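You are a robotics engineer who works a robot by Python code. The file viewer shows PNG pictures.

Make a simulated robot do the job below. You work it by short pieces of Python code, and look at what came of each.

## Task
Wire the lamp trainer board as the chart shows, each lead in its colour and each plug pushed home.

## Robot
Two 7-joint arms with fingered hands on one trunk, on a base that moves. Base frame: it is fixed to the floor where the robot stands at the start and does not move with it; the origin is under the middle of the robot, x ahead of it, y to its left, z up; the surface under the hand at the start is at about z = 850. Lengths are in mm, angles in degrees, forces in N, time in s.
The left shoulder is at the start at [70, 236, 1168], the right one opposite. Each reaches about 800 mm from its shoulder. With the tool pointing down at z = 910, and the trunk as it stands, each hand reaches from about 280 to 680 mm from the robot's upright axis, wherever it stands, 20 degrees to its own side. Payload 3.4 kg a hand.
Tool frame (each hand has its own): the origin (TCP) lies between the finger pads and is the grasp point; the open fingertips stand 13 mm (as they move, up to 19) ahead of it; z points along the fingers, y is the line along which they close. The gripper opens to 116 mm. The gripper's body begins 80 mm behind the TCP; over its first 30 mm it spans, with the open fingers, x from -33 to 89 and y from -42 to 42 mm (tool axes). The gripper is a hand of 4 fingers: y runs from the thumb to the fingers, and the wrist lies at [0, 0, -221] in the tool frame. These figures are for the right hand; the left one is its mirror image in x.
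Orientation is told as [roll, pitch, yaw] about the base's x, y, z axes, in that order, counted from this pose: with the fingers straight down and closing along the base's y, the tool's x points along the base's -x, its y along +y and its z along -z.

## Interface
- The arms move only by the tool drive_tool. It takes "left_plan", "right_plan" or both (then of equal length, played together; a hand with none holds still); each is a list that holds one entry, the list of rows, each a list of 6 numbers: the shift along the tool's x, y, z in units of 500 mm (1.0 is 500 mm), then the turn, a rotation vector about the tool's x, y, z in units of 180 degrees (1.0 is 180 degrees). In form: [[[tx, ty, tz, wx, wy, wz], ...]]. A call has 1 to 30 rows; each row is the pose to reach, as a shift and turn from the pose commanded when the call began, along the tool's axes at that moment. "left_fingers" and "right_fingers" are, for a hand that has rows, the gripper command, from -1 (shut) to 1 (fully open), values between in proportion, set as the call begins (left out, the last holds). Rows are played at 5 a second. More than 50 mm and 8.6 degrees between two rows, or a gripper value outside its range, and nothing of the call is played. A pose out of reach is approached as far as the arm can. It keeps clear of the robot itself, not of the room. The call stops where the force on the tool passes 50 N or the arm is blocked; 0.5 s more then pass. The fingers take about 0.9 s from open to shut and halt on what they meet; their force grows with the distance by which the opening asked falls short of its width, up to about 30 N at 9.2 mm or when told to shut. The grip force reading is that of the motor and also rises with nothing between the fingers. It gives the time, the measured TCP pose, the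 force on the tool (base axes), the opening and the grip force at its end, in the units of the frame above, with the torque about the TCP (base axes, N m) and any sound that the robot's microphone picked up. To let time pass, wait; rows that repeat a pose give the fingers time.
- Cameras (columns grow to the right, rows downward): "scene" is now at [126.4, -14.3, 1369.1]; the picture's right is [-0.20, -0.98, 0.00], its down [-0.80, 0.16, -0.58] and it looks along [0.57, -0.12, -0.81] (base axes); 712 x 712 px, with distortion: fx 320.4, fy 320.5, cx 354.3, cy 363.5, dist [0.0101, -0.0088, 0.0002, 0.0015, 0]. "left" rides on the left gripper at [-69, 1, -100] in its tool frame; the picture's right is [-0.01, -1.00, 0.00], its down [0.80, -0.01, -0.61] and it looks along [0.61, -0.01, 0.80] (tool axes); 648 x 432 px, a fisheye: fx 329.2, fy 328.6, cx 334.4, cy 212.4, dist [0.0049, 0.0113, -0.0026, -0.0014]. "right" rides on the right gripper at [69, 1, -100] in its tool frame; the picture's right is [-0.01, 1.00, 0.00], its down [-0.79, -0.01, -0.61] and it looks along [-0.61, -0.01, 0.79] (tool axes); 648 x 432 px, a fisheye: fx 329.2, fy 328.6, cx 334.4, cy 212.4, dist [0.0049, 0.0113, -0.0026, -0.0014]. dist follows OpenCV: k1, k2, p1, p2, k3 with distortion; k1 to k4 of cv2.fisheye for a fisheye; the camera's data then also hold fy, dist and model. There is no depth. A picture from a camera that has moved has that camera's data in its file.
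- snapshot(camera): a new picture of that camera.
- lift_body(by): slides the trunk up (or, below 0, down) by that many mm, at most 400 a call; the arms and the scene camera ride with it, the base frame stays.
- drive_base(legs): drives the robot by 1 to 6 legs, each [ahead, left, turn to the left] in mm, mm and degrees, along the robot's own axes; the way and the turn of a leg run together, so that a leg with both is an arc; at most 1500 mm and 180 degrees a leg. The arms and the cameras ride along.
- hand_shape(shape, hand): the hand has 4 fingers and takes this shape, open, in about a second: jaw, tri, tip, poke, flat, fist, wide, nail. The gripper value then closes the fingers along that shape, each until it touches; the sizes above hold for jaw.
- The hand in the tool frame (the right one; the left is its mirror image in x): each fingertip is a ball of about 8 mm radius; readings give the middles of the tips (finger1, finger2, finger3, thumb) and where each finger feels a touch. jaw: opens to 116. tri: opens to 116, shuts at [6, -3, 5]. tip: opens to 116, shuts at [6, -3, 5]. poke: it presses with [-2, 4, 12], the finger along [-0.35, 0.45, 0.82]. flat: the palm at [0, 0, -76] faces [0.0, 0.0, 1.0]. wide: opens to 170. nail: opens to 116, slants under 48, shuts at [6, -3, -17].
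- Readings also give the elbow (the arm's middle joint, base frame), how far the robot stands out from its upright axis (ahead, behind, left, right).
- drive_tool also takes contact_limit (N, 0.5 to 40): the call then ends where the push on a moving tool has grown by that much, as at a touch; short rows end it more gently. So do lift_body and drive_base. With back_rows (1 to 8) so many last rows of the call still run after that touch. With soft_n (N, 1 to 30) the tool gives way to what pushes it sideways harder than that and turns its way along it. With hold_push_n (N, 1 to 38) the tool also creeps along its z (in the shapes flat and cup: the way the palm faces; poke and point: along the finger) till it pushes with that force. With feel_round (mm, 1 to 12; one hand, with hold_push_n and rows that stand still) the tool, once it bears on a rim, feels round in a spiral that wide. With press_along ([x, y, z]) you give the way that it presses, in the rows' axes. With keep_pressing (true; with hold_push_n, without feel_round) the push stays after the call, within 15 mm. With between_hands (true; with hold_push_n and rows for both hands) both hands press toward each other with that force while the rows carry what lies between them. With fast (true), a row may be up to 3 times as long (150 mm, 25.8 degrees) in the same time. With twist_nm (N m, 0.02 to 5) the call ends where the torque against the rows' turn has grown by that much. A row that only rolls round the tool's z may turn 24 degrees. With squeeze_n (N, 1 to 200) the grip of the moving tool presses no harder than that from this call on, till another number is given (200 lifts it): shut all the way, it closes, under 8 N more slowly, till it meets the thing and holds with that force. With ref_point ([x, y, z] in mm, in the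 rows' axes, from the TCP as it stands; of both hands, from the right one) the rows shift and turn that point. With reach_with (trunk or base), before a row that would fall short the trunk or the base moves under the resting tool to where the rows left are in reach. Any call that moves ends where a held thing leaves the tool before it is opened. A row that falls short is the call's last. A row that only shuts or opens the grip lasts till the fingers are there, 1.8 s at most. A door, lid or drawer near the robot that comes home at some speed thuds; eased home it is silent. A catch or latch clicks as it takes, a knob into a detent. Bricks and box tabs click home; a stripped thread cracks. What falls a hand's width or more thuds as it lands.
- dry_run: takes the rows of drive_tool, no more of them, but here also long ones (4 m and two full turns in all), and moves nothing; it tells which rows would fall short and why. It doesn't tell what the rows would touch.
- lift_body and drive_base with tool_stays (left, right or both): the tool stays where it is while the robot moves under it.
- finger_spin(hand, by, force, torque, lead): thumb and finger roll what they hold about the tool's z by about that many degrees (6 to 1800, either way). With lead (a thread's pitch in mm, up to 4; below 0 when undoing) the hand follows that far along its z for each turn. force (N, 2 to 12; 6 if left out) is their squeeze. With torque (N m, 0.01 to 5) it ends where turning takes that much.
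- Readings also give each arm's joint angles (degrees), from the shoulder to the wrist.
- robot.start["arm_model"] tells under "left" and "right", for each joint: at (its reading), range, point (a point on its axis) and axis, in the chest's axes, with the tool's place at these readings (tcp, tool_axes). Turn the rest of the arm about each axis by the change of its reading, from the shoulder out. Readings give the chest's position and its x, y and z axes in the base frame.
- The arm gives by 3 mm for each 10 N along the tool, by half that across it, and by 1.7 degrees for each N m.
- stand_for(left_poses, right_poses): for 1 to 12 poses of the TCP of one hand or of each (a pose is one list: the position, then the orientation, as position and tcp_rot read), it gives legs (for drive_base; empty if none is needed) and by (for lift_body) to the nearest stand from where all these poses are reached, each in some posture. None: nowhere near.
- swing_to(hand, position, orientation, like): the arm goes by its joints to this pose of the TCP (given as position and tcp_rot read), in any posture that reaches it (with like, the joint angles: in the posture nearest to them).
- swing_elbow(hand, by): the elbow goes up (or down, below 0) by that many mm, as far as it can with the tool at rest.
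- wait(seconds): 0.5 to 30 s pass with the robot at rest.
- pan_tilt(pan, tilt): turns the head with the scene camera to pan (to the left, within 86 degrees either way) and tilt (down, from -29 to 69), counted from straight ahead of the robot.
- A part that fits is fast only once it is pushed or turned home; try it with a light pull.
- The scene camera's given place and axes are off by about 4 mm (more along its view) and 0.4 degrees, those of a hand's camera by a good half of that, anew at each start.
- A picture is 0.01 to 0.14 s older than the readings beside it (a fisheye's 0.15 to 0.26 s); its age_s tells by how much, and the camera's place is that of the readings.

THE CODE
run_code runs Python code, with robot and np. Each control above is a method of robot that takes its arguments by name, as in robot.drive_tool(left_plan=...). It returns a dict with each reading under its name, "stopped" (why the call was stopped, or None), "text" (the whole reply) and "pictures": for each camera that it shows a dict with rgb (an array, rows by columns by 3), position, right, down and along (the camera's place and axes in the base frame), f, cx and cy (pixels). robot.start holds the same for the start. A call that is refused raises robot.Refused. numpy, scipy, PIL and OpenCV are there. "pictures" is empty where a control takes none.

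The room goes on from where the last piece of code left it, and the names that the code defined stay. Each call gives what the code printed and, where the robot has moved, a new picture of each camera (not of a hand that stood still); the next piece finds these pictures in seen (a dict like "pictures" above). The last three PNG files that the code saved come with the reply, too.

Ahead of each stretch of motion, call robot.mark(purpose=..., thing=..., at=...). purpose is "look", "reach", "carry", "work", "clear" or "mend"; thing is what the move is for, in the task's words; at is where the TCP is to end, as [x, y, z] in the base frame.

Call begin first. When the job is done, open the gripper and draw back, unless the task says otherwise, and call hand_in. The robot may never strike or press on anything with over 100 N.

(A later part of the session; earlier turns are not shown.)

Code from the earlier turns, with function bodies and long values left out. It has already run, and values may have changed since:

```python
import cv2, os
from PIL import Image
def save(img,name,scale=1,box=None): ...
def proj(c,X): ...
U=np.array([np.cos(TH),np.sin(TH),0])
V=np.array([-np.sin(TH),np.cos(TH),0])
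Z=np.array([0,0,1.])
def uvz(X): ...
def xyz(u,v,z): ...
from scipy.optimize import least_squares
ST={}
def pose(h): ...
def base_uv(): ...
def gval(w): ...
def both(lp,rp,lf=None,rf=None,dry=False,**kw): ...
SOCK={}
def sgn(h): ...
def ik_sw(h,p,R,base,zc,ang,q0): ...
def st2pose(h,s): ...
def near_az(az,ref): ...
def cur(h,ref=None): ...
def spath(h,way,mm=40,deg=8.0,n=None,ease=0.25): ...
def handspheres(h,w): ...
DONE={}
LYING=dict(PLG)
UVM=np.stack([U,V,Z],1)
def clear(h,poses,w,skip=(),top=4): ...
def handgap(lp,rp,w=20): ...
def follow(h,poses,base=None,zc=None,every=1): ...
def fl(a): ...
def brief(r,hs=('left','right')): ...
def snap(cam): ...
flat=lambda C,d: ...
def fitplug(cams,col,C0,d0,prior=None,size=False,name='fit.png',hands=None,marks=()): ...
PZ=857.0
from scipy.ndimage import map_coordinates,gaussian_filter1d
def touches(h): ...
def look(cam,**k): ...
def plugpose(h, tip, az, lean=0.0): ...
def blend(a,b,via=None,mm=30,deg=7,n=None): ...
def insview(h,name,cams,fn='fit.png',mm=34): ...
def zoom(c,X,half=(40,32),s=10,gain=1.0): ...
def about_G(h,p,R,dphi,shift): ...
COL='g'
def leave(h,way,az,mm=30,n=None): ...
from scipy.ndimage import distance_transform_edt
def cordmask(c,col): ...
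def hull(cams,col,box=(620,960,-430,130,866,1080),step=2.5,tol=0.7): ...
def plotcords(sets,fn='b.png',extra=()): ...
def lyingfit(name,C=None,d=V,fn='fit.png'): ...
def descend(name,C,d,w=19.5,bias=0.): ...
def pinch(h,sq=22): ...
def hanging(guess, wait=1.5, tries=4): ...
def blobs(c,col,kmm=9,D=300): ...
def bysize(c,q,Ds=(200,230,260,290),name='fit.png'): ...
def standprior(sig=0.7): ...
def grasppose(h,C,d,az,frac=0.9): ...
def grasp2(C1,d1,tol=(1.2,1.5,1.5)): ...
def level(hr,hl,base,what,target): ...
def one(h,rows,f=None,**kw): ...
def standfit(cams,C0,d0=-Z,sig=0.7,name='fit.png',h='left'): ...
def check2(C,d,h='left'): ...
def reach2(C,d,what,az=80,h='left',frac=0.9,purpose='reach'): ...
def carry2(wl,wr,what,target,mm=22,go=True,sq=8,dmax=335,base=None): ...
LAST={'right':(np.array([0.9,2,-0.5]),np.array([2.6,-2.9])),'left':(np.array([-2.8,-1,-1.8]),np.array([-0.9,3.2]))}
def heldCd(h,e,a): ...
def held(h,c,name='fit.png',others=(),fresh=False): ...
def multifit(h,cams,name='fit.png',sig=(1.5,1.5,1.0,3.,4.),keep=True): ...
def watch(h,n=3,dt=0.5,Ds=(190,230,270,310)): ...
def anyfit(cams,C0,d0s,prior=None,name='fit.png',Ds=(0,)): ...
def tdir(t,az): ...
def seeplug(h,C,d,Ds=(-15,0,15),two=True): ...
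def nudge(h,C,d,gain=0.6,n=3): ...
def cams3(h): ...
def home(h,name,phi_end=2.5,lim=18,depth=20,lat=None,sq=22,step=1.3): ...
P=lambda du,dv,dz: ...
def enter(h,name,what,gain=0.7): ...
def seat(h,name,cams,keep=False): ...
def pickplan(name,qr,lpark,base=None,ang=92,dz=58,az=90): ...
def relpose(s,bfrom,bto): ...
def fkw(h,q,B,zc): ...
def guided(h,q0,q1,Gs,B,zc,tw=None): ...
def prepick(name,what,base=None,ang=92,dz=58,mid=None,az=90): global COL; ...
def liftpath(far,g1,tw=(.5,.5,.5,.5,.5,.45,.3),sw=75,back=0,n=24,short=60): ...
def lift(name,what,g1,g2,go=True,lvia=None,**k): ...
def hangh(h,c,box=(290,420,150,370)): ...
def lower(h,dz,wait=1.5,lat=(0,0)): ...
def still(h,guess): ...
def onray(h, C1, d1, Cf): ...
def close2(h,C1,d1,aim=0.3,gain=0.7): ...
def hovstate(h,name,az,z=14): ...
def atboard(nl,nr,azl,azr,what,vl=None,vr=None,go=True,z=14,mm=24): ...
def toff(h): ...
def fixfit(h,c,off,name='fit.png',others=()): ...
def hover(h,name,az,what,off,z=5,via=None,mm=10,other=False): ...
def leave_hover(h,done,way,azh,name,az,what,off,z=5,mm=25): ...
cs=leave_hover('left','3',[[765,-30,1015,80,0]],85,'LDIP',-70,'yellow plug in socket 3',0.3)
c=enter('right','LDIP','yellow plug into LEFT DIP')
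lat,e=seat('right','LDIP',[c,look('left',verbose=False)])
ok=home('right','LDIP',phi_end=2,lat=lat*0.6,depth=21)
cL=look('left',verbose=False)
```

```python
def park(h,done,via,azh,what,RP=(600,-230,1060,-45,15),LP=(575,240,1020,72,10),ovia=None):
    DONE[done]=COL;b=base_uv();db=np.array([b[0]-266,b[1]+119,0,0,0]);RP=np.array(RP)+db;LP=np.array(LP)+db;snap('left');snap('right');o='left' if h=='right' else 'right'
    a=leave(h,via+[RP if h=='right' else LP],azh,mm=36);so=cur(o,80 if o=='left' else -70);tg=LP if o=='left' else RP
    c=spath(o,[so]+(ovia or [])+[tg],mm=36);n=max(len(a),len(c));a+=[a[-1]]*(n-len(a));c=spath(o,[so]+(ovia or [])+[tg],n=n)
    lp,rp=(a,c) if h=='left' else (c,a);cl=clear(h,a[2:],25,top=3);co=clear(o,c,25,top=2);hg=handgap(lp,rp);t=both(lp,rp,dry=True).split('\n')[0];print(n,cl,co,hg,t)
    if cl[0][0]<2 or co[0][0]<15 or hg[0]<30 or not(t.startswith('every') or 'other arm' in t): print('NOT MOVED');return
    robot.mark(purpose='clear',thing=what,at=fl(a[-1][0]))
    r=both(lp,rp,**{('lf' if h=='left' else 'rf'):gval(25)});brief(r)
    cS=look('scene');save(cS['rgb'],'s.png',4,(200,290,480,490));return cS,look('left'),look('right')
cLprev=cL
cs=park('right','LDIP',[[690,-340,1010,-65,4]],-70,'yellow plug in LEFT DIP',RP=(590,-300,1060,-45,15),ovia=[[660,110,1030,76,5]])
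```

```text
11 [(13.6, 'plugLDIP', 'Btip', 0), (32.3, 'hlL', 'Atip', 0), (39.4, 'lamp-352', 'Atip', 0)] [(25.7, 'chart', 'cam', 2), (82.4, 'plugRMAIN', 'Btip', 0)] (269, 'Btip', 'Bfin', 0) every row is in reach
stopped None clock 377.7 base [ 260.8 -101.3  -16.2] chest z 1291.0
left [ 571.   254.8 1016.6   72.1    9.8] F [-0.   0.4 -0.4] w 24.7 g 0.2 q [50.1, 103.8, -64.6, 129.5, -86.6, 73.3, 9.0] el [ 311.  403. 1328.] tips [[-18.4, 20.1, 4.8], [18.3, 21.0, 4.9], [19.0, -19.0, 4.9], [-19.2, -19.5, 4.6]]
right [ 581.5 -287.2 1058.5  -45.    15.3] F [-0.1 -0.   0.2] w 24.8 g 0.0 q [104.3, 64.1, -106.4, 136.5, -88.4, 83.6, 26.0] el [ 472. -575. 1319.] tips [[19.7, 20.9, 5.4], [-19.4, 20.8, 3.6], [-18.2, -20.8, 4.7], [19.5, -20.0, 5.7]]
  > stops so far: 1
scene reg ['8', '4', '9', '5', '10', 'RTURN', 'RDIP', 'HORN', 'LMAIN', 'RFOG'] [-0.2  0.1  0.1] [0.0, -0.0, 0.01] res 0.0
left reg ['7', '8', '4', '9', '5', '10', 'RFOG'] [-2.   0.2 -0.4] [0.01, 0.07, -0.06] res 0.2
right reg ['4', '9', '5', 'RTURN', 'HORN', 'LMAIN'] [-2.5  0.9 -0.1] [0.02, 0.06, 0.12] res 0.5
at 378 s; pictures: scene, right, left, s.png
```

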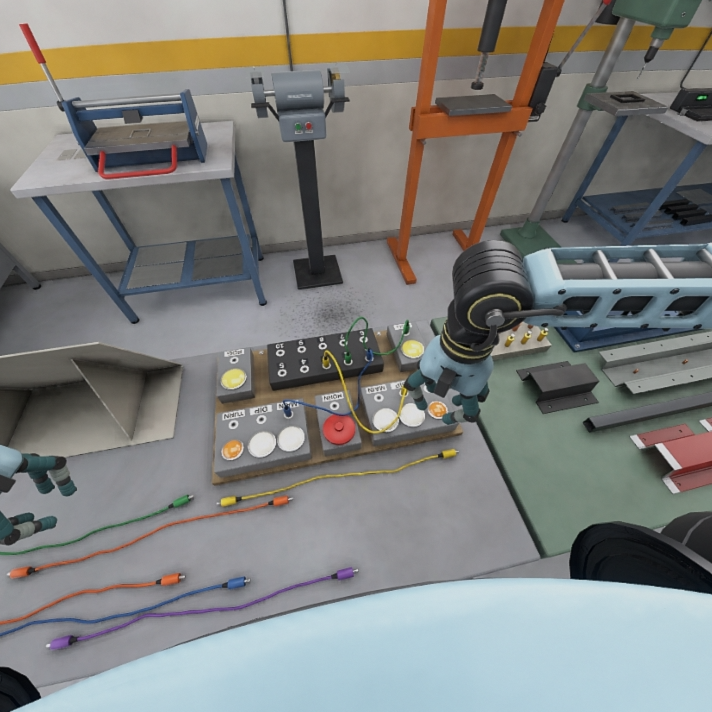

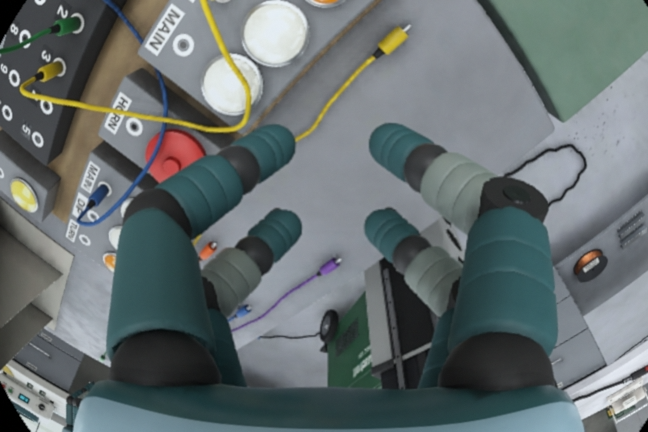

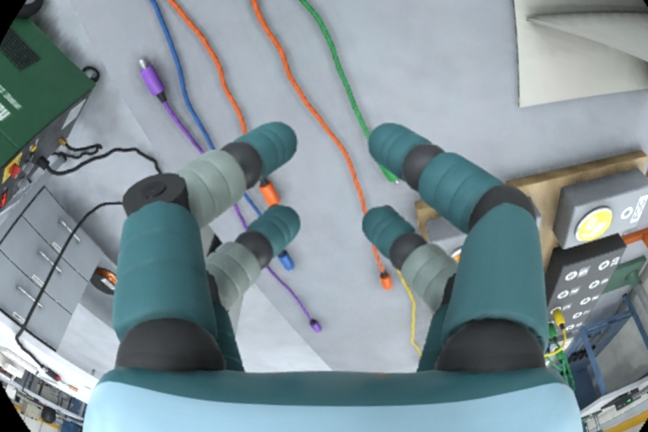

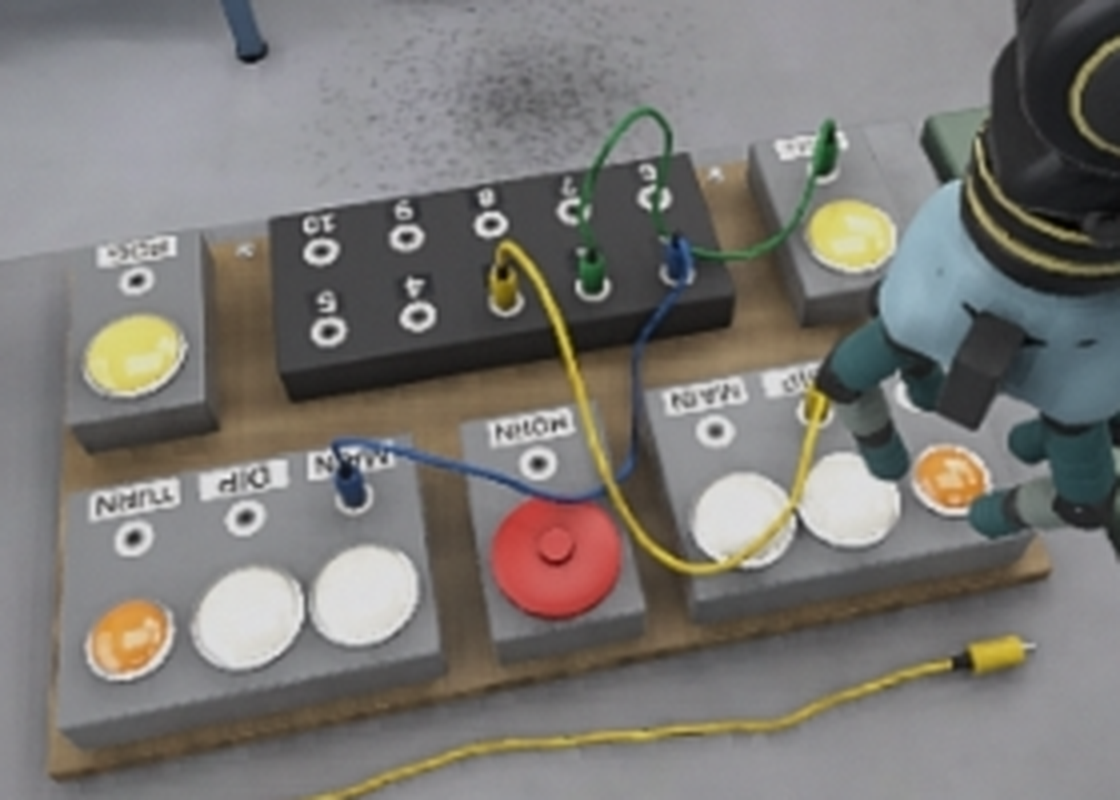

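```python
cS,cL,cR=cs
from scipy.interpolate import splprep,splev,CubicSpline
def fitcord(cams,col,way,name=None,n=90):
    # way: rough uvz points from one sleeve end to the other; refined against the colour masks
    way=np.array(way,float);dts=[distance_transform_edt(~cordmask(c,col)) for c in cams];t=np.r_[0,np.cumsum(np.linalg.norm(np.diff(way,axis=0),axis=1))]
    tk=np.linspace(0,t[-1],14);K0=CubicSpline(t,way)(tk);ts=np.linspace(0,t[-1],n)
    def curve(x): return CubicSpline(tk,np.vstack([K0[0],K0[1:-1]+x.reshape(-1,3),K0[-1]]))(ts)
    def res(x):
        P_=curve(x);out=[]
        for c,dt in zip(cams,dts):
            q=proj(c,P_@UVM.T);H,W=dt.shape;ok=(q[:,0]>1)&(q[:,0]<W-2)&(q[:,1]>1)&(q[:,1]<H-2)
            out.append(np.where(ok,map_coordinates(dt,[q[:,1].clip(0,H-1),q[:,0].clip(0,W-1)],order=1),0))
        d2=np.diff(P_,2,axis=0);L=np.linalg.norm(np.diff(P_,axis=0),axis=1)
        return np.r_[np.concatenate(out),0.6*d2.ravel(),0.01*x,0.15*(L.sum()-388),0.5*(L-L.mean())]
    x=np.zeros(36)
    for fs in(8,3,1.2): x=least_squares(res,x,loss='cauchy',f_scale=fs,max_nfev=40).x
    P_=curve(x);print(col,'len %.0f'%np.linalg.norm(np.diff(P_,axis=0),axis=1).sum(),P_[::9].round().astype(int).tolist());return P_
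top=lambda n:[SOCK[n][0],SOCK[n][1],937]
CORD={}
CORD['y3']=fitcord([cS,cR,cLprev],'y',[top('3'),[808,-152,965],[770,-172,965],[700,-185,945],[640,-215,945],[655,-270,970],[700,-295,965],top('LDIP')])
CORD['b1']=fitcord([cS,cR,cLprev],'b',[top('1'),[803,-232,940],[775,-215,900],[720,-195,905],[680,-165,920],[680,-115,960],[700,-60,985],top('RMAIN')])
CORD['g2']=fitcord([cS,cLprev,cL],'g',[top('2'),[815,-198,980],[830,-218,1017],[842,-235,980],[835,-235,925],[825,-265,904],[822,-305,906],[850,-330,935],[872,-348,955],top('LFOG')])
plotcords(list(CORD.values()))
ims=[]
for c in(cS,cR,cLprev):
    im=cv2.resize(c['rgb'],None,fx=2,fy=2)
    for P_ in CORD.values(): cv2.polylines(im,[(proj(c,P_@UVM.T)*2).astype(np.int32)],False,(255,0,255),1)
    ims.append(im)
Image.fromarray(np.hstack([ims[0][500:1000,400:1000],ims[1][:500,:650],ims[2][300:800,350:1000]])).save('a.png')
```

```text
y len 390 [[814, -148, 937], [796, -153, 963], [763, -166, 956], [736, -176, 962], [726, -172, 934], [658, -208, 934], [631, -249, 929], [643, -264, 940], [668, -277, 950], [692, -289, 956]]
b len 393 [[814, -248, 937], [790, -246, 933], [783, -226, 893], [713, -200, 887], [703, -197, 897], [678, -165, 918], [677, -108, 959], [683, -93, 972], [691, -78, 971], [697, -70, 970]]
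g len 360 [[814, -198, 937], [813, -199, 997], [812, -195, 994], [816, -222, 994], [815, -235, 965], [814, -231, 972], [817, -247, 958], [825, -313, 928], [828, -325, 928], [826, -322, 924]]
at 378 s; pictures: b.png, a.png
```

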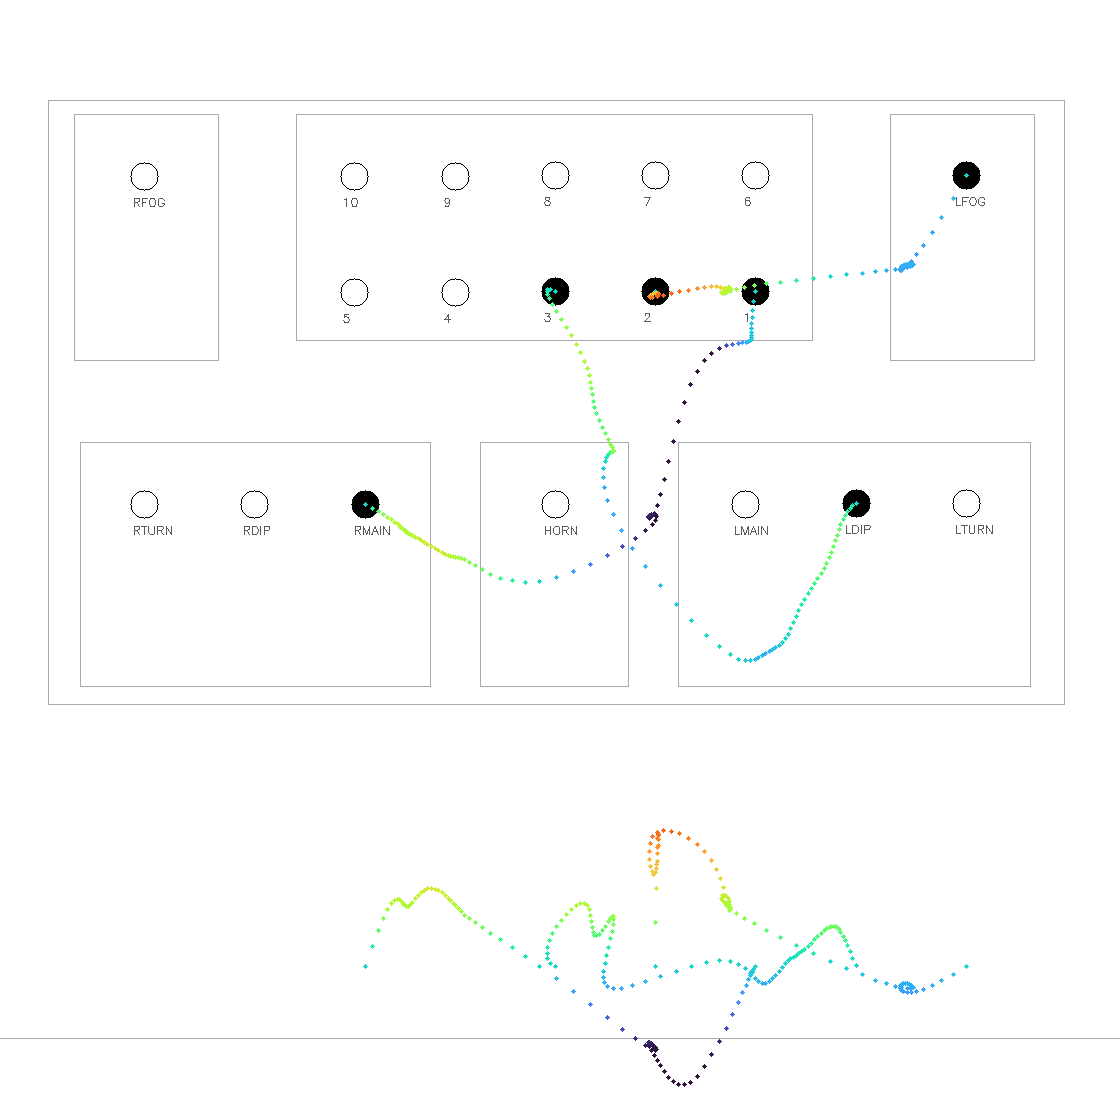

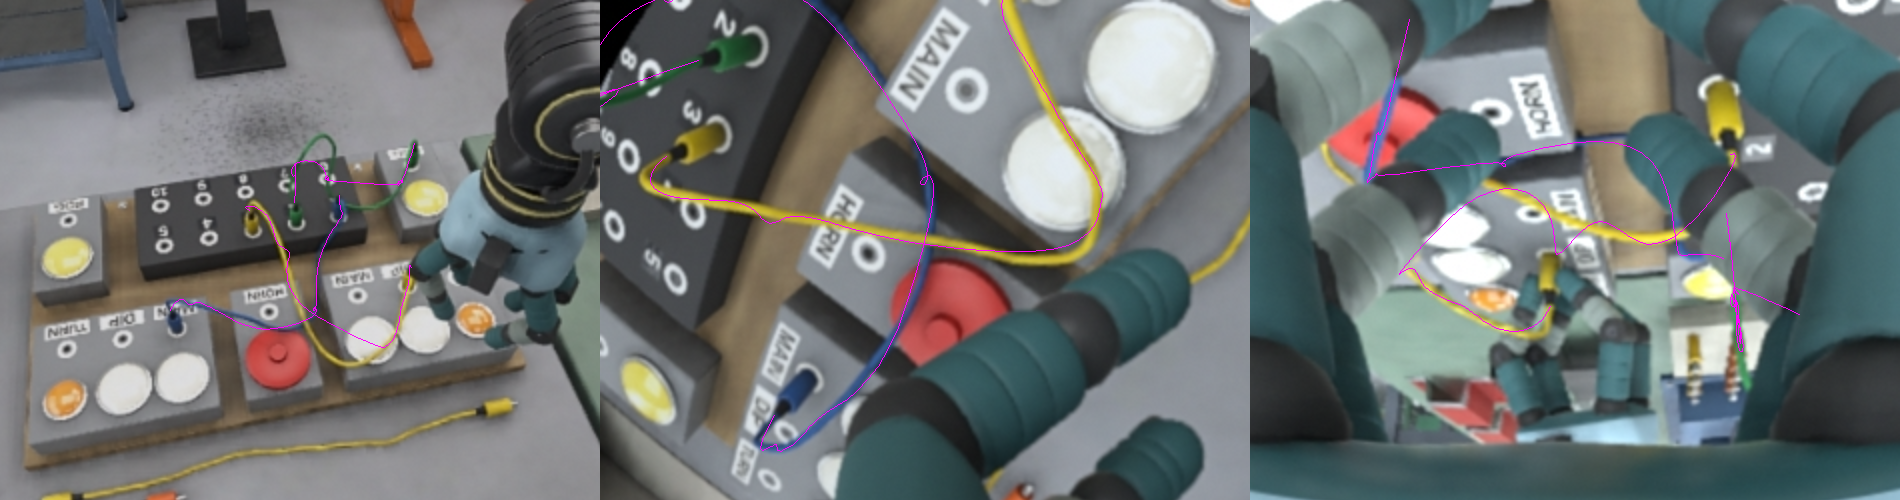

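```python
def cs_(way,n=90):
    way=np.array(way,float);t=np.r_[0,np.cumsum(np.linalg.norm(np.diff(way,axis=0),axis=1))];return CubicSpline(t,way)(np.linspace(0,t[-1],n))
CORD['y3']=cs_([top('3'),[803,-151,963],[763,-166,958],[700,-183,938],[640,-205,925],[625,-245,930],[665,-277,952],[695,-292,958],top('LDIP')])
CORD['b1']=cs_([top('1'),[800,-238,935],[783,-222,897],[713,-198,890],[678,-165,918],[677,-108,959],[700,-55,980],top('RMAIN')])
CORD['g2']=cs_([top('2'),[815,-198,980],[830,-218,1017],[842,-235,980],[837,-235,925],[827,-265,904],[822,-305,906],[850,-330,935],[872,-348,955],top('LFOG')])
def cordgap(h,poses,w=20):
    C_,r_,nm=handspheres(h,w);out={}
    for p,R in poses:
        Q=(p+C_@R.T)@UVM
        for k,P_ in CORD.items():
            d=np.linalg.norm(Q[:,None]-P_[None],axis=2)-r_[:,None]-2;i,j=np.unravel_index(np.argmin(d),d.shape)
            if k not in out or d[i,j]<out[k][0]: out[k]=(round(float(d[i,j])),nm[i])
    return out
def aztable(name,filled,azs=range(-180,180,15)):
    keep=dict(DONE);DONE.clear();DONE.update({k:1 for k in filled if k!=name});row=[]
    for az in azs:
        ps=[st2pose('left',[*SOCK[name][:2],919,az,3]),st2pose('left',[*SOCK[name][:2],930,az,0])]
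        cl=[c for c in clear('left',ps,25,top=30) if c[1].startswith(('plug','lamp','f','hornb','chart')) and c[1] not in('fuse','fogR','fogL')];row.append('%4d'%min(99,cl[0][0]))
    DONE.clear();DONE.update(keep);return ''.join(row)
print('        '+''.join('%4d'%a for a in range(-180,180,15)))
order=[('4','RTURN'),('5','RFOG'),('7','LTURN'),('6','LMAIN'),('8','RDIP'),('10','HORN')];f=list(DONE)
for a,b_ in order:
    for n in(a,b_): print('%-6s h'%n+aztable(n,f));print('       c'+''.join('%4d'%min(99,min(v[0] for v in cordgap('left',[st2pose('left',[*SOCK[n][:2],921,az,2])]).values())) for az in range(-180,180,15)))
    f+=[a,b_]
```

```text
-180-165-150-135-120-105 -90 -75 -60 -45 -30 -15   0  15  30  45  60  75  90 105 120 135 150 165
4      h   1   0   4  -8 -11  -1   9  -1 -10  -8   4   0   1   9  16  23  28  33  39  34  28  23  16   9
       c  -4  -3 -11  -3  -3   8 -12 -12  -4  -3  -3  -3   4  13  22  29  36  41  46  40  36  24   7   2
RTURN  h  -5  -5  -5  -5  -3   2   5   7   9  13  17  22  27  22  17  13   8   7   6   6  -3  -5  -5  -5
       c  49  47  34  28  30   7   0  20  30  28  35  47  49  56  66  77  89  97  99  97  88  76  65  55
5      h   1   0   4  -8 -10  -1   9  -1 -10  -8   4   0   1   9  16  23  25  29  35  28  24  23  16   9
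       c   0   5  25  23  24  14  18  33  26  23  31  43  46  53  63  74  67  57  51  49  36  29  32  19
RFOG   h  -6  -6  -6  -6  -5   4   3   4   6  10  14  19  24  19  14  10   6   4   3   4  -6  -6  -6  -6
       c  99  81  71  76  95  92  99  99  99  99  99  99  99  99  99  99  99  99  99  99  99  99  99  99
7      h   1   4  -6  -9   4   4   3  14  21  24  32  41  46  41  32  24  21  14   3   4   4  -9  -6   4
       c -14  -9 -10 -15 -11 -13  -5  -2  -7  -7   4  16  25  33  36  27  22  14   4   1   3 -11 -10 -13
LTURN  h  -5  -5  -5  -5  -2   7   6   7  10  13  18  13   5   4   5  -8  -8   2   6   2  -8  -8  -5  -5
       c   5  11  21  32  40  46  50  46  40  34  27  19  11   5   6  -4 -11  -2  11   9  -4  -8 -10   2
6      h   1   4  -6  -9   4   6   8  15  23  23  16   9   1   0   4  -8 -11  -1   3  -1 -10  -9  -6   0
       c -13  -8 -10  -9  -7   1   9  14  15  17  26  30  25  20  13   6  -3 -10 -11  -9 -12  -8 -14 -15
LMAIN  h  -5  -5  -5  -8  -8   2   5   2  -8  -8   5   4   5  13  17  13   9   7   6   6  -4  -5  -5  -5
       c  -5   1   1  -6  -4  -9  -2   2  -4  -5  -5   0   2 -13  -3  -6  -4  -2   3   1  -5  -5  -2  -8
8      h   1   0  -6  -9 -11  -1   3  -1 -10  -8   4   0   1   9  16  23  21  14   3   4   4  -9  -6   4
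       c  -1   0  -3 -10 -10  -3   2  13  15  23  33  37  45  48  43  36  28  19  10   6   7  -9  -4   4
RDIP   h  -5  -5  -5  -8  -8   2   5   2  -8  -8   5   4   5   4   5  -8  -8   2   5   2  -8  -8  -5  -5
       c  -2  -7   2  -9  -4   9   9  -6  -6  -5  -1  -8   0  11  22  32  40  46  50  46  40  32  21   9
10     h   1   4  -6  -9   4   4   3  14  21  22  28  41  44  41  32  26  23  15   8   6   4  -9  -6   4
       c  41  39  43  23  19  33  43  39  45  58  62  68  78  89  98  99  99  99  98  88  77  67  61  52
HORN   h  -9  -9  -9  -9  -9   0  -1   0   1   5  10  15  19  14   9   4   1   0  -1  -1  -9  -9  -9  -9
       c  -5  -9  -8  -9  -7  -4  -8   1  -9  -4  -5  -5  -7  -9  -9  -6  -5 -10  -3   0   3  -2  -9  -4
at 378 s; pictures: none, as the robot has not moved
```

```python
def aztable(name,filled,w,azs=range(-180,180,15)):
    keep=dict(DONE);DONE.clear();DONE.update({k:1 for k in filled if k!=name});row=[]
    for az in azs:
        ps=[st2pose('left',[*SOCK[name][:2],919,az,3]),st2pose('left',[*SOCK[name][:2],930,az,0])]
        cl=[c for c in clear('left',ps,w,top=30) if c[1].startswith(('plug','lamp','f','hornb','chart')) and c[1] not in('fuse','fogR','fogL')];row.append('%4d'%min(99,cl[0][0]))
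    DONE.clear();DONE.update(keep);return ''.join(row)
def reachrow(h,name,B,azs=range(-180,180,15)):
    row=[];q0=np.array([70,40,-90,90,-95,65,40.])
    for az in azs:
        best=-99
        for sw in(50,75,100):
            o=ik_sw(h,*st2pose(h,[*SOCK[name][:2],925,az,2]),B,1292,sw,q0+np.r_[0,0,0,0,0,0,near_az(az*(-sgn(h))-75,0)])
            if o is not None: best=max(best,o[1])
        row.append('%4d'%best if best>-99 else '   .')
    return ''.join(row)
print('        '+''.join('%4d'%a for a in range(-180,180,15)))
f=list(DONE);BB={'4':(320,-10,0),'5':(320,10,0),'7':(262,-148,0),'6':(262,-148,0),'8':(320,-30,0),'10':(310,-80,0)}
for a,b_ in order:
    for n in(a,b_): print('%-5s 2 '%n+aztable(n,f,2));print('      18'+aztable(n,f,18));print('      L '+reachrow('left',n,BB[a]));print('      R '+reachrow('right',n,BB[a]))
    f+=[a,b_]
```

```text
-180-165-150-135-120-105 -90 -75 -60 -45 -30 -15   0  15  30  45  60  75  90 105 120 135 150 165
4     2    7   5   7  -4 -11  -5   0  -5 -10  -4   7   5   7  13  20  26  31  33  35  33  31  26  21  13
      18   3   1   6  -6 -11  -3   6  -3 -11  -6   6   1   3  10  18  24  29  33  37  33  29  24  18  10
      L   14   0   9   5   0   .   .   .   .   .   .   .   .   .   .  12  19  24  27  29  30  29  27  20
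      R   19  29  39  41  42  41  40  41  41  42  40  37  34  32  30  30  30  31  33  35  35  23  10   9
RTURN 2   -5  -5  -5  -2   6   8  13  16  17  18  20  22  24  22  20  18   8   8  15  15   5  -2  -5  -5
      18  -5  -5  -5  -5   0   4   7   9  11  14  18  22  26  22  18  14   8   8   8   9   0  -5  -5  -5
      L    9  18  29  33  34  34  33  33  33  34  36  38  38  38  37  37  36  34  30  26  23  21  21  17
      R    7  14  20  35  40  41  41  39  37  33  30  25  21  17  14  12  11  10  11  13  15  18  21  20
5     2    7   5   7  -4 -10  -5   0  -5 -10  -4   7   5   7  13  21  26  28  30  33  29  29  26  21  13
      18   3   1   6  -6 -11  -3   6  -3 -11  -6   6   1   3  10  18  24  26  29  34  28  26  24  18  10
      L   15   0  11  14   9   3  -4   .   .   .   .   .   .   .  13  21  26  31  34  35  36  35  33  20
      R   19  26  39  41  42  42  40  40  41  41  38  33  29  26  24  23  24  25  27  30  32  24  12   7
RFOG  2   -6  -6  -6  -4   3  12  12  13  14  15  17  19  21  19  17  15  14  13  12   5   3  -5  -6  -6
      18  -6  -6  -6  -6  -2   6   6   6   8  11  15  19  23  19  15  11   8   6   6   5  -3  -6  -6  -6
      L   20  14   0  12  22  20  14   .   .   .   .   .   .   .   .  26  33  38  42  43  43  43  42  35
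      R   19  26  29  30  30  29  25  19   .   .   .   .   .   .   .   .   .   .   .   .   .   4  -2  10
7     2    4   1  -6  -5   8   5   6  18  25  28  35  41  43  41  36  28  25  18   6   5   7  -5  -6   1
      18   2   3  -6  -7   5   4   4  15  22  25  33  41  45  41  34  26  22  15   4   4   5  -7  -6   3
      L    9   .   .   .   .   .   .   .   .   .   .   .   .   .   .   .   .   .   .   .  14  17  17  14
      R   30  36  38  38  36  33  26   .   .   .   .   .   .   .   .   .   .   .   .   .   .  -3   9  20
LTURN 2   -5  -5  -5  -1   6  16  16  16  17  19  21  17  10   8   7  -5  -8  -1   5  -1  -8  -5  -5  -5
      18  -5  -5  -5  -5   0   9   9  10  12  15  19  14   7   5   5  -7  -8   1   8   1  -8  -7  -5  -5
      L   -6 -15   .   .   .   .   .   .   .   .   .   .   .   .   .   .   .   1   6   7   7   6   3   0
      R   22  25  26  29  32  37  41  42  42  42  41  38  36  34  33  33  33  33  34  36  35  22   7  17
6     2    4   1  -6  -5   8  10  12  19  27  26  21  13   7   5   7  -4 -10  -5   0  -5 -10  -5  -6   1
      18   2   3  -6  -7   5   8   9  16  25  24  18  10   3   1   6  -6 -11  -3   4  -3 -11  -7  -6   1
      L    .   .   .   .   .   .   .   .   .   .   .   .   .   .   .   .   .   .   .   .   .   .   .   .
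      R   33  43  44  45  44  41  35   .   .   .   .   .   .   .   .   .   .   .   .   .   6  -2  11  20
LMAIN 2   -5  -5  -5  -5  -8  -1   5  -1  -8  -5   7   8  10  16  20  18  17  16  15  14   5  -2  -5  -5
      18  -5  -5  -5  -7  -8   1   7   1  -8  -7   5   6   7  14  18  14  11   9   9   9   0  -5  -5  -5
      L    7   7  13   9   5   0  -4   .   .   .   .   .   1   9  16  21  26  29  31  32  32  31  27  19
      R   18  23  30  32  34  38  39  39  39  40  40  40  37  35  33  32  32  32  33  34  36  32  19   5
8     2    4   1  -6  -5 -11  -5   0  -5 -10  -4   7   5   7  13  21  26  25  18   6   5   8  -5  -6   1
      18   2   1  -6  -7 -11  -3   4  -3 -11  -6   6   1   3  10  18  24  22  15   4   4   5  -7  -6   3
      L    4  -5   .   .   .   .   .   .   .   .   .   .   .   .   .   .   .   .   .  11  14  14  13   9
      R   24  40  42  43  43  42  43  43  44  38  31  18   .   .   .  18  23  26  30  32  22  10   4  19
RDIP  2   -5  -5  -5  -5  -8  -1   5  -1  -8  -5   7   8  10   8   7  -5  -8  -1   5  -1  -8  -5  -5  -5
      18  -5  -5  -5  -7  -8   1   7   1  -8  -7   5   5   7   5   5  -7  -8   1   8   1  -8  -7  -5  -5
      L    5  20  33  33  32  30  30  29  30  31  34  36  38  38  38  37  36  37  33  29  26  25  24  17
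      R    7  16  19  33  35  37  40  40  38  37  34  30  27  23  21  20  19  18  18  18  19  21  24  21
10    2    4   1  -6  -5   7   5   6  18  25  25  32  41  43  41  37  30  27  19  12  10   8  -5  -6   1
      18   2   3  -6  -7   5   4   4  15  22  23  29  41  45  41  33  27  25  16   9   7   5  -7  -6   3
      L   20  14   0   9  19  13   .   .   .   .   .   .   .   .   .   .  27  34  38  41  43  44  42  36
      R   20  28  30  32  31  30  26  19   .   .   .   .   .   .   .   .   .   .   .   .   .   4  -1  12
HORN  2   -9  -9  -9  -9  -1   7   7   8   9  10  12  15  17  14  12  10   9   8   7   6  -2  -9  -9  -9
      18  -9  -9  -9  -9  -7   1   1   1   3   6  10  14  18  14  10   6   3   1   1   1  -8  -9  -9  -9
      L    5  18  21  18  15  12  11  10  10  11  13  16  20  24  29  33  36  39  40  41  40  37  20  16
      R   11  17  23  23  25  28  32  37  37  37  38  38  38  37  35  34  33  33  33  34  34  33  30  16
at 378 s; pictures: none, as the robot has not moved
```

```python
def refresh(c,verbose=True):
    for k,P_ in list(LYING.items()):
        X0=xyz(P_[0],P_[1],PZ);q=proj(c,X0)[0];H,W=c['rgb'].shape[:2]
        if not(12<q[0]<W-12 and 12<q[1]<H-12): continue
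        try:
            C,d=fitplug([c],k[0],X0,V*(1 if k[-1]=='L' else -1),prior=flat,name=None)
        except Exception as e: continue
        if verbose: print(k,(uvz(C)-P_)[:2].round(1),uvz(C),'az %.0f'%np.degrees(np.arctan2(d@V,d@U)))
refresh(cS)
pickplan('oA_L',np.array(ST['right_joint angles']),cur('left',72))
```

```text
gA_R [-1.6  3. ] [592.5 164.  857. ] az -77
oA_L [1.7 5.3] [529.7 416.3 857. ] az 87
oA_R [18.7  5.1] [555.1 -16.4 857. ] az -93
oB_R [-0.9  3.7] [469.9 168.9 857. ] az -92
bB_R [-0.4  0. ] [443.   63.4 857. ] az -92
p_L [-0.   0.7] [419.3 321.8 857. ] az 90
p_R [ 0.3 -0.4] [ 419. -113.  857.] az -90
yB_L [0.4 0.7] [574.6  77.6 857. ] az 88
yB_R [ 0. -1.] [ 576.2 -359.2  857. ] az -89
oA_L (np.float64(293.0), np.float64(191.0)) q [  65.   10. -128.  103.  -71.  -26. -139.] 19 [ 605.  -72. 1162.] [(48.5, 'oA_L', 'Btip', 20), (54.3, 'table', 'Btip', 18), (73.2, 'gA_R', 'Bfin', 12), (74.6, 'lamp58', 'Atip', 5)] (163, 'Btip', 'Atip', 20) [(101.6, 'chart', 'palm', 0), (142.1, 'gA_L', 'Atip', 0)] at plug [(28.0, 'oB_R', 'wrist', 0), (34.3, 'gA_R', 'wrist', 0), (53.7, 'p_L', 'Bfin', 0), (68.5, 'yB_L', 'wrist', 0)]
at 378 s; pictures: none, as the robot has not moved
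```

```python
LYING['oA_R']=np.array([555.1,-16.4,858]);LYING['oA_L']=np.array([529.7,415,858])
CD=prepick('oA_L','orange lead, first plug')
```

```text
base [295.6 194.2 -16.2]
q [  65.   10. -128.  103.  -71.  -26. -139.] 19 [(48.5, 'oA_L', 'Btip', 20), (54.1, 'table', 'Btip', 18), (74.3, 'gA_R', 'Bfin', 12), (74.5, 'chart', 'cam', 8)] (162, 'Btip', 'Atip', 20)
stopped None clock 382.9 base [295.6 194.2 -16.2] chest z 1290.4
right [528.9 386.3 913.7  90.1  90.1] F [ 0.7 -0.9 -0.4] w 24.9 g 0.0 q [64.6, 11.2, -127.4, 103.7, -71.6, -25.1, -139.7] el [ 600.  -71. 1157.] tips [[19.7, 20.9, 5.4], [-18.9, 21.1, 4.1], [-18.3, -19.9, 4.2], [19.5, -20.0, 5.7]]
  > stops so far: 1
plug [530.6 414.9 857.1] az 87.8 ([43], 27.2)
at 383 s; pictures: scene, right, left, fit.png
```

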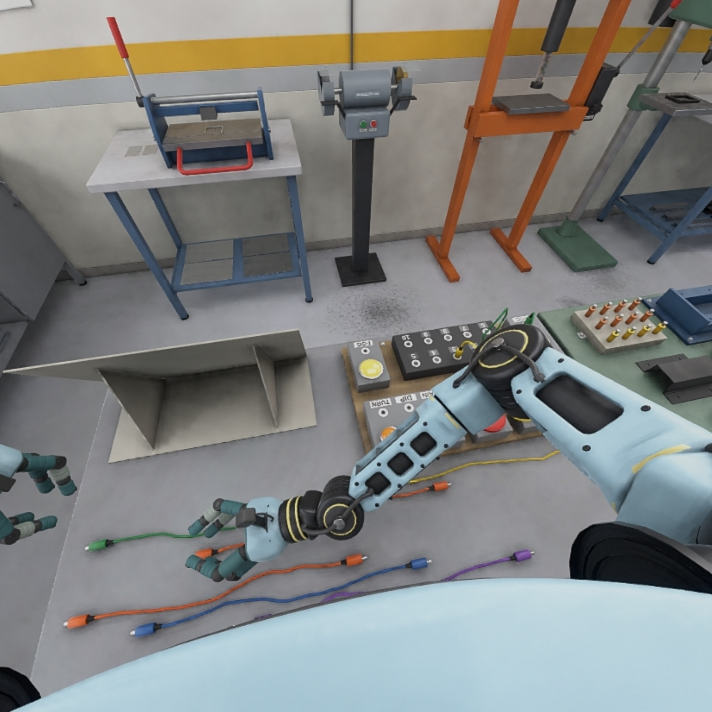

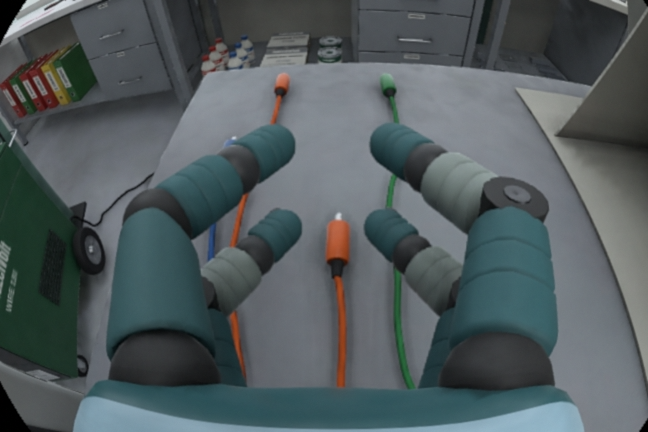

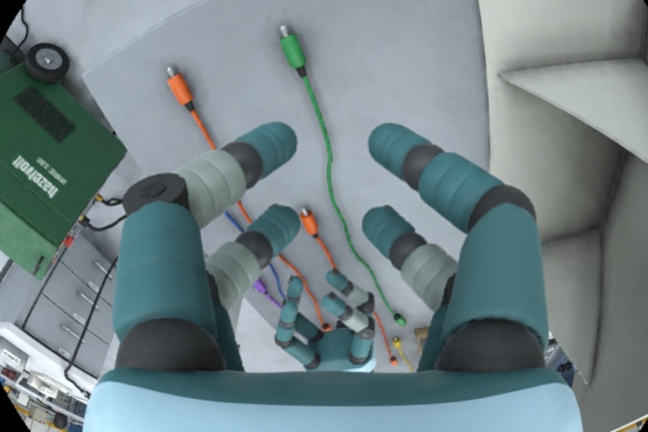

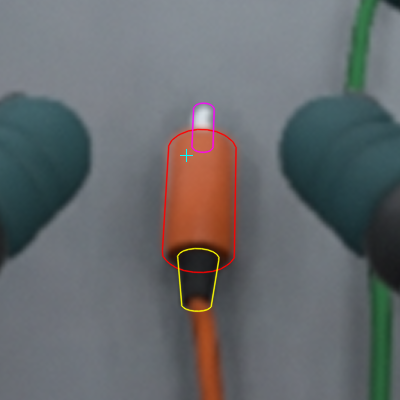

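```python
def flatgrab(name,CD):
    C,d,e=descend(name,*CD);t=touches('right')
    if t and any(x is not None for x in t) and abs(e[1])<2.8 and -2.2<e[2]<2.0 and abs(e[0])<1.3:
        pinch('right',7);LAST['right']=(e,np.array([0.5,0]));held('right',snap('right'),name='a.png');return C,d,True
    print('NOT PINCHED');return C,d,False
C,d,ok=flatgrab('oA_L',CD)
if ok: lift('oA_L','orange lead',[572,-30,1250,-60,0],[540,65,935,82,0],go=False,back=10)
```

```text
[(7.0, 'table', 'Btip', 4), (32.1, 'oB_R', 'wrist', 4), (42.1, 'gA_R', 'wrist', 4)]
plug [528.6 412.1 857.1] az 88.0 ([43], 18.5)
at [529.5 408.2 867.8  88.4  90.1] want [528.4 405.9 857.1]
stopped stopped in row 11 (right hand): the force on the tool changed by as much as was asked; the commanded pose now lies on the row's line, as far along as the tool got clock 387.1 base [295.6 194.2 -16.2] chest z 1292.0
right [530.2 407.4 856.9  88.3  90. ] F [-0.6 -0.3  2. ] w 19.0 g 0.1 q [53.4, 6.4, -125.7, 88.3, -84.6, -24.7, -131.2] el [ 574.  -52. 1112.] tips [[19.0, 18.3, 5.2], [-19.3, 18.0, 5.5], [-18.6, -17.3, 4.5], [19.0, -18.2, 5.4]]
  > right_touch: [-, [-26.2, 18.3, 5.8], [-26.2, -17.9, 6.4], -]
  > stops so far: 1
  > stopped in row 11 (right hand): the force on the tool changed by as much as was asked; the commanded pose now lies on the row's line, as far along as the tool got
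plug [529.7 413.8 857.2] az 88.4 ([38], 21.2)
in hand [0.4 1.  1.2] [ 1.7 -0. ]
stopped None clock 388.6 base [295.6 194.2 -16.2] chest z 1292.1
right [530.3 407.8 856.8  88.3  90. ] F [-0.2  1.   2. ] w 2.9 g 6.7 q [53.3, 6.2, -125.7, 88.1, -84.8, -24.7, -130.9] el [ 572.  -49. 1113.] tips [[19.1, 6.0, 3.7], [-19.2, 12.5, 5.3], [-19.3, -12.6, 5.1], [18.9, -6.3, 4.2]]
  > left_mean force: [-0.01, 0.19, 0.03]
  > right_mean force: [0.01, 0.19, 1.84]
  > right_touch: [-, [-19.6, 7.2, 5.5], [-19.6, -9.1, 6.5], -]
  > stops so far: 1
right held: off -0.9 [-0.4 -1.1  1.1] [ 3.2 -4.3] ([26], 8.3)
[(79.8, 'table', 'Btip', 0), (97.4, 'gA_R', 'wrist', 0)] [(49.5, 'hlR', 'Afin', 27), (53.7, 'yB_L', 'Atip', 27)] (125, 'wrist', 'Btip', 27) end q [  33.    7.  -76.  112. -141.   95.   80.] elbow [ 522.  433. 1066.] maxerr 6.9 min margin 0 low elbow 1066
[[59.0, 8.0, -125.0, 99.0, -69.0, -25.0, -144.0], [68.0, 27.0, -109.0, 120.0, -65.0, 0.0, -122.0], [76.0, 50.0, -93.0, 136.0, -62.0, 25.0, -100.0], [84.0, 67.0, -77.0, 140.0, -58.0, 53.0, -62.0], [89.0, 84.0, -61.0, 140.0, -54.0, 84.0, -11.0]]
[([525, 396, 939, 90, 91], 421), ([530, 345, 1053, 94, 90], 411), ([540, 251, 1134, 88, 80], 384), ([559, 179, 1166, 62, 62], 364), ([569, 125, 1187, 29, 37], 358), ([572, 70, 1202, -1, 15], 355), ([567, 18, 1213, -26, 5], 357), ([571, -24, 1224, -48, -1], 366), ([572, -30, 1250, -60, 0], 392)]
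every row is in reach
left hand would fall short: row 19, 20, 21, 22, 23 (row 19: joint 4 at its end (1 is at the shoulder); short by 19.0 mm and 1.0 degrees; the last pose is in reach with the trunk moved by -150.0 mm; with reach_with the robot looks for a place from which the rows are in reach)
NOT MOVED
at 389 s; pictures: scene, right, fit.png, a.png
```

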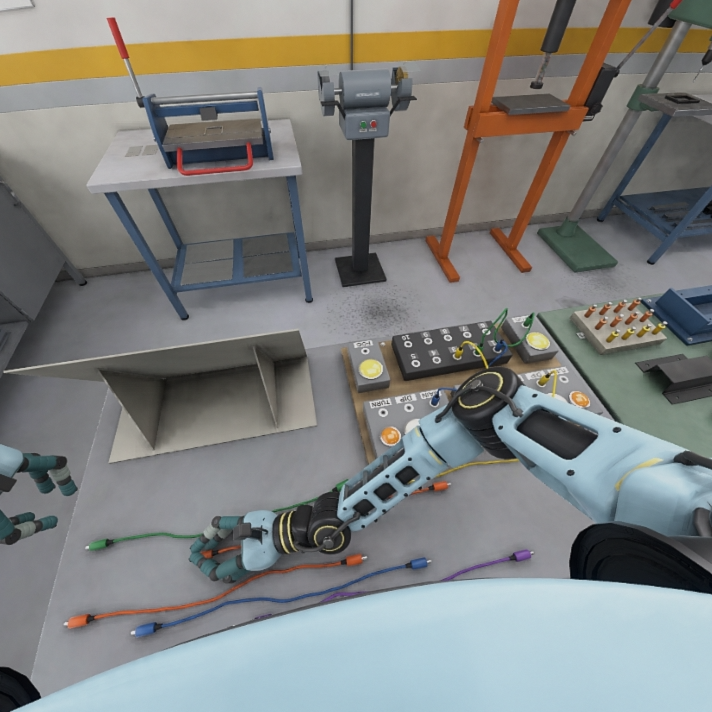

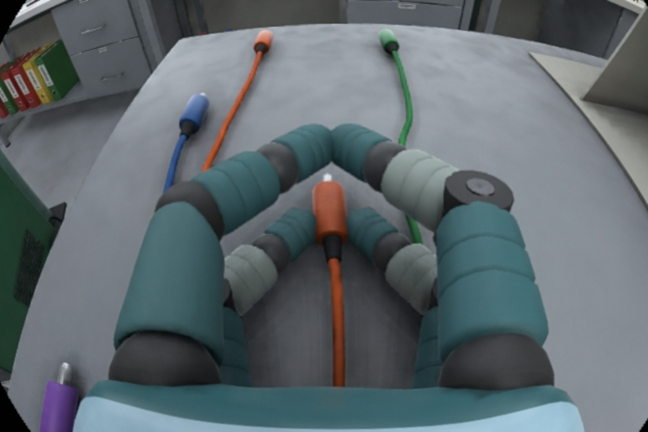

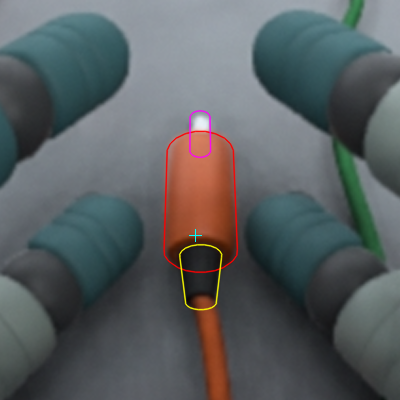

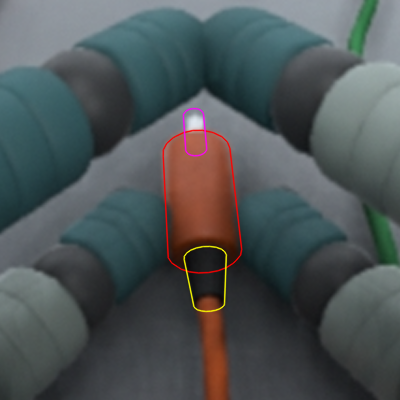

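```python
def afterlift():
    global cS,cL,cR
    cS=look('scene',verbose=False);cL=snap('left');cR=snap('right');held('right',cR,name='b.png')
    o=[hangh('left',cL)]
    cL=snap('left');o.append(hangh('left',cL));return o
if lift('oA_L','orange lead',[583,-30,1250,-60,0],[548,65,935,82,0],back=-10,lvia=[625,310,965,76,3]): o=afterlift()
```

```text
[(81.6, 'table', 'Btip', 0), (96.3, 'gA_R', 'wrist', 0)] [(40.6, 'hlR', 'Btip', 26), (49.4, 'lamp58', 'Btip', 26)] (126, 'wrist', 'Btip', 27) end q [  46.    9.  -85.  111. -131.   87.   88.] elbow [ 567.  443. 1105.] maxerr 0.0 min margin 12 low elbow 1105
[[59.0, 9.0, -124.0, 98.0, -70.0, -24.0, -143.0], [69.0, 28.0, -108.0, 118.0, -66.0, 1.0, -121.0], [77.0, 50.0, -92.0, 134.0, -63.0, 26.0, -100.0], [86.0, 69.0, -76.0, 140.0, -59.0, 54.0, -62.0], [90.0, 82.0, -63.0, 139.0, -55.0, 84.0, -11.0]]
[([537, 396, 941, 89, 90], 421), ([552, 346, 1053, 92, 89], 411), ([564, 252, 1134, 86, 79], 384), ([573, 172, 1169, 61, 62], 364), ([579, 118, 1191, 29, 39], 359), ([579, 65, 1205, 0, 18], 357), ([579, 18, 1213, -26, 5], 357), ([581, -25, 1224, -48, -1], 366), ([583, -30, 1250, -60, 0], 393)]
every row is in reach
every row is in reach
stopped None clock 395.6 base [295.6 194.2 -16.2] chest z 1294.5
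left [544.6  62.8 936.7  81.5  -0.1] F [0.2 0.1 0.6] w 24.7 g 0.1 q [45.8, 8.3, -85.1, 110.9, -131.9, 86.9, 87.7] el [ 564.  442. 1102.] tips [[-18.4, 20.1, 4.8], [18.3, 21.0, 4.9], [19.0, -19.0, 4.9], [-19.2, -19.5, 4.6]]
right [ 583.2  -29.1 1252.   -60.2    0.2] F [ 0.3  1.  -0.3] w 3.1 g 8.0 q [136.2, 77.5, -102.9, 126.7, -48.1, 103.1, 27.0] el [ 430. -304. 1353.] tips [[19.3, 6.2, 2.9], [-19.2, 12.5, 5.3], [-19.3, -12.6, 5.1], [19.7, -5.8, 3.5]]
  > right_touch: [-, [-19.2, 6.7, 4.9], [-18.1, -7.2, 4.6], -]
  > stops so far: 1
right held: off 0.5 [ 0.8 -0.5  0. ] [ 8.9 -3.7] ([32], 8.4)
[524.9 -37.5 898.5] [ -2.6  -2.3 -99.9] ([27], 1.1)
tip [524.4 -38.  876. ]
[533.7 -25.7 897.7] [  1.1  12.  -99.3] ([40], 9.2)
tip [534.  -23.  875.3]
at 398 s; pictures: scene, right, left, b.png, fit.png
```

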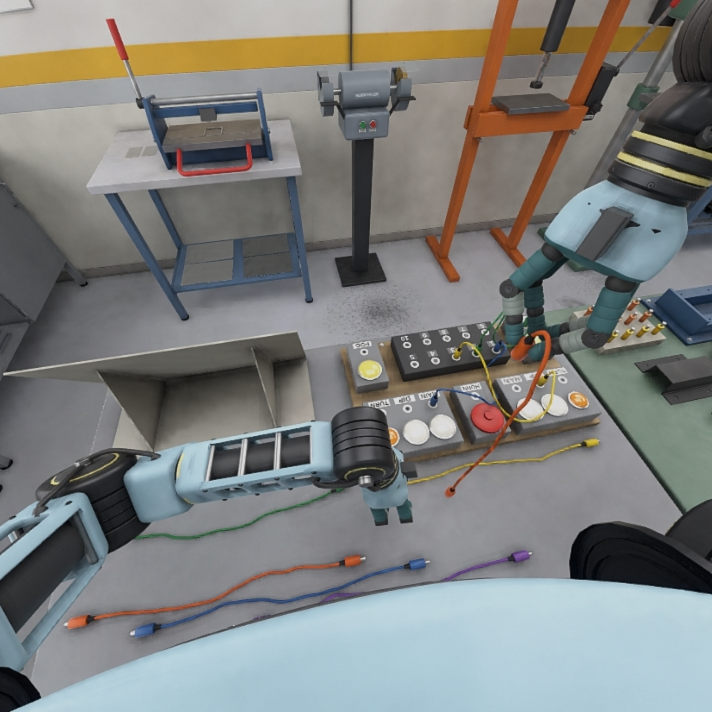

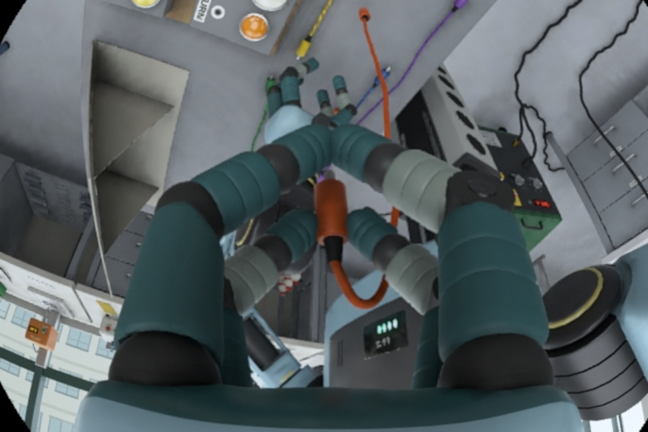

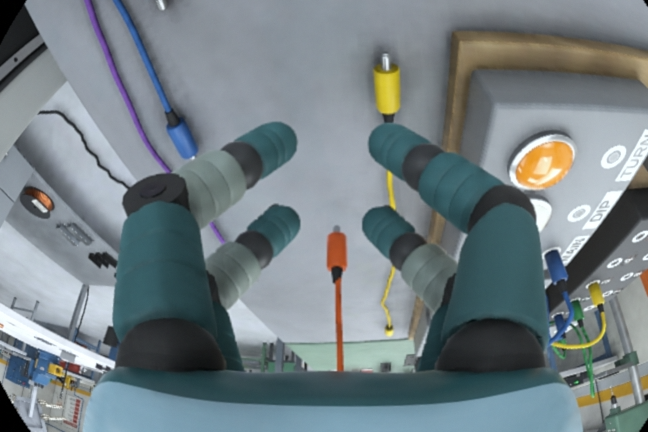

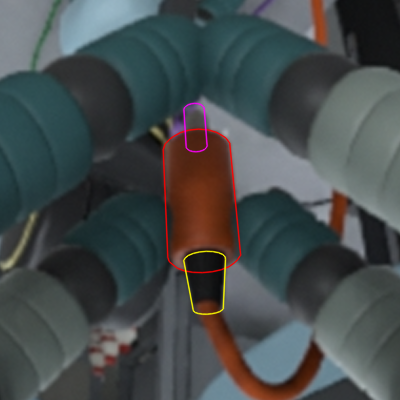

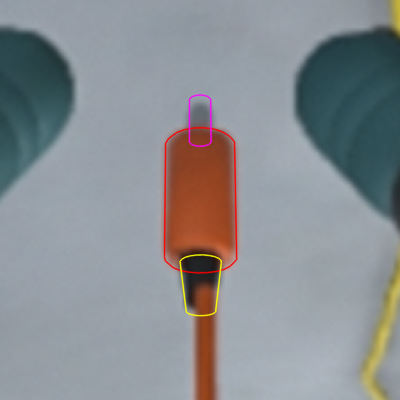

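```python
lower('right',27.5,wait=1.0)
cL,cS,q,mv=still('left',xyz(530,-30,872));print(mv)
C,d=bysize(cL,q,Ds=(200,230,260),name=None);print('tip',uvz(C+d*22.5))
C,d=standfit([cL,cS],C,d,name='a.png')
```

```text
[ 584.8  -29.2 1223.1  -60.2    0.2] [None, array([-18.9,   7.8,   5.3]), array([-18.1,  -7.2,   5.2]), None]
401.4 [[337.2, 221.0], [337.2, 220.9]]
0.09999999999999432
[535.2 -26.1 870.4] [  7.9  15.8 -98.4] ([41], 14.3)
tip [537.  -22.6 848.3]
plug [535.3 -25.7 870.7] lean [4.3 9.1] tip z 848.6 ([41, 27], 32.5)
at 401 s; pictures: scene, right, a.png
```

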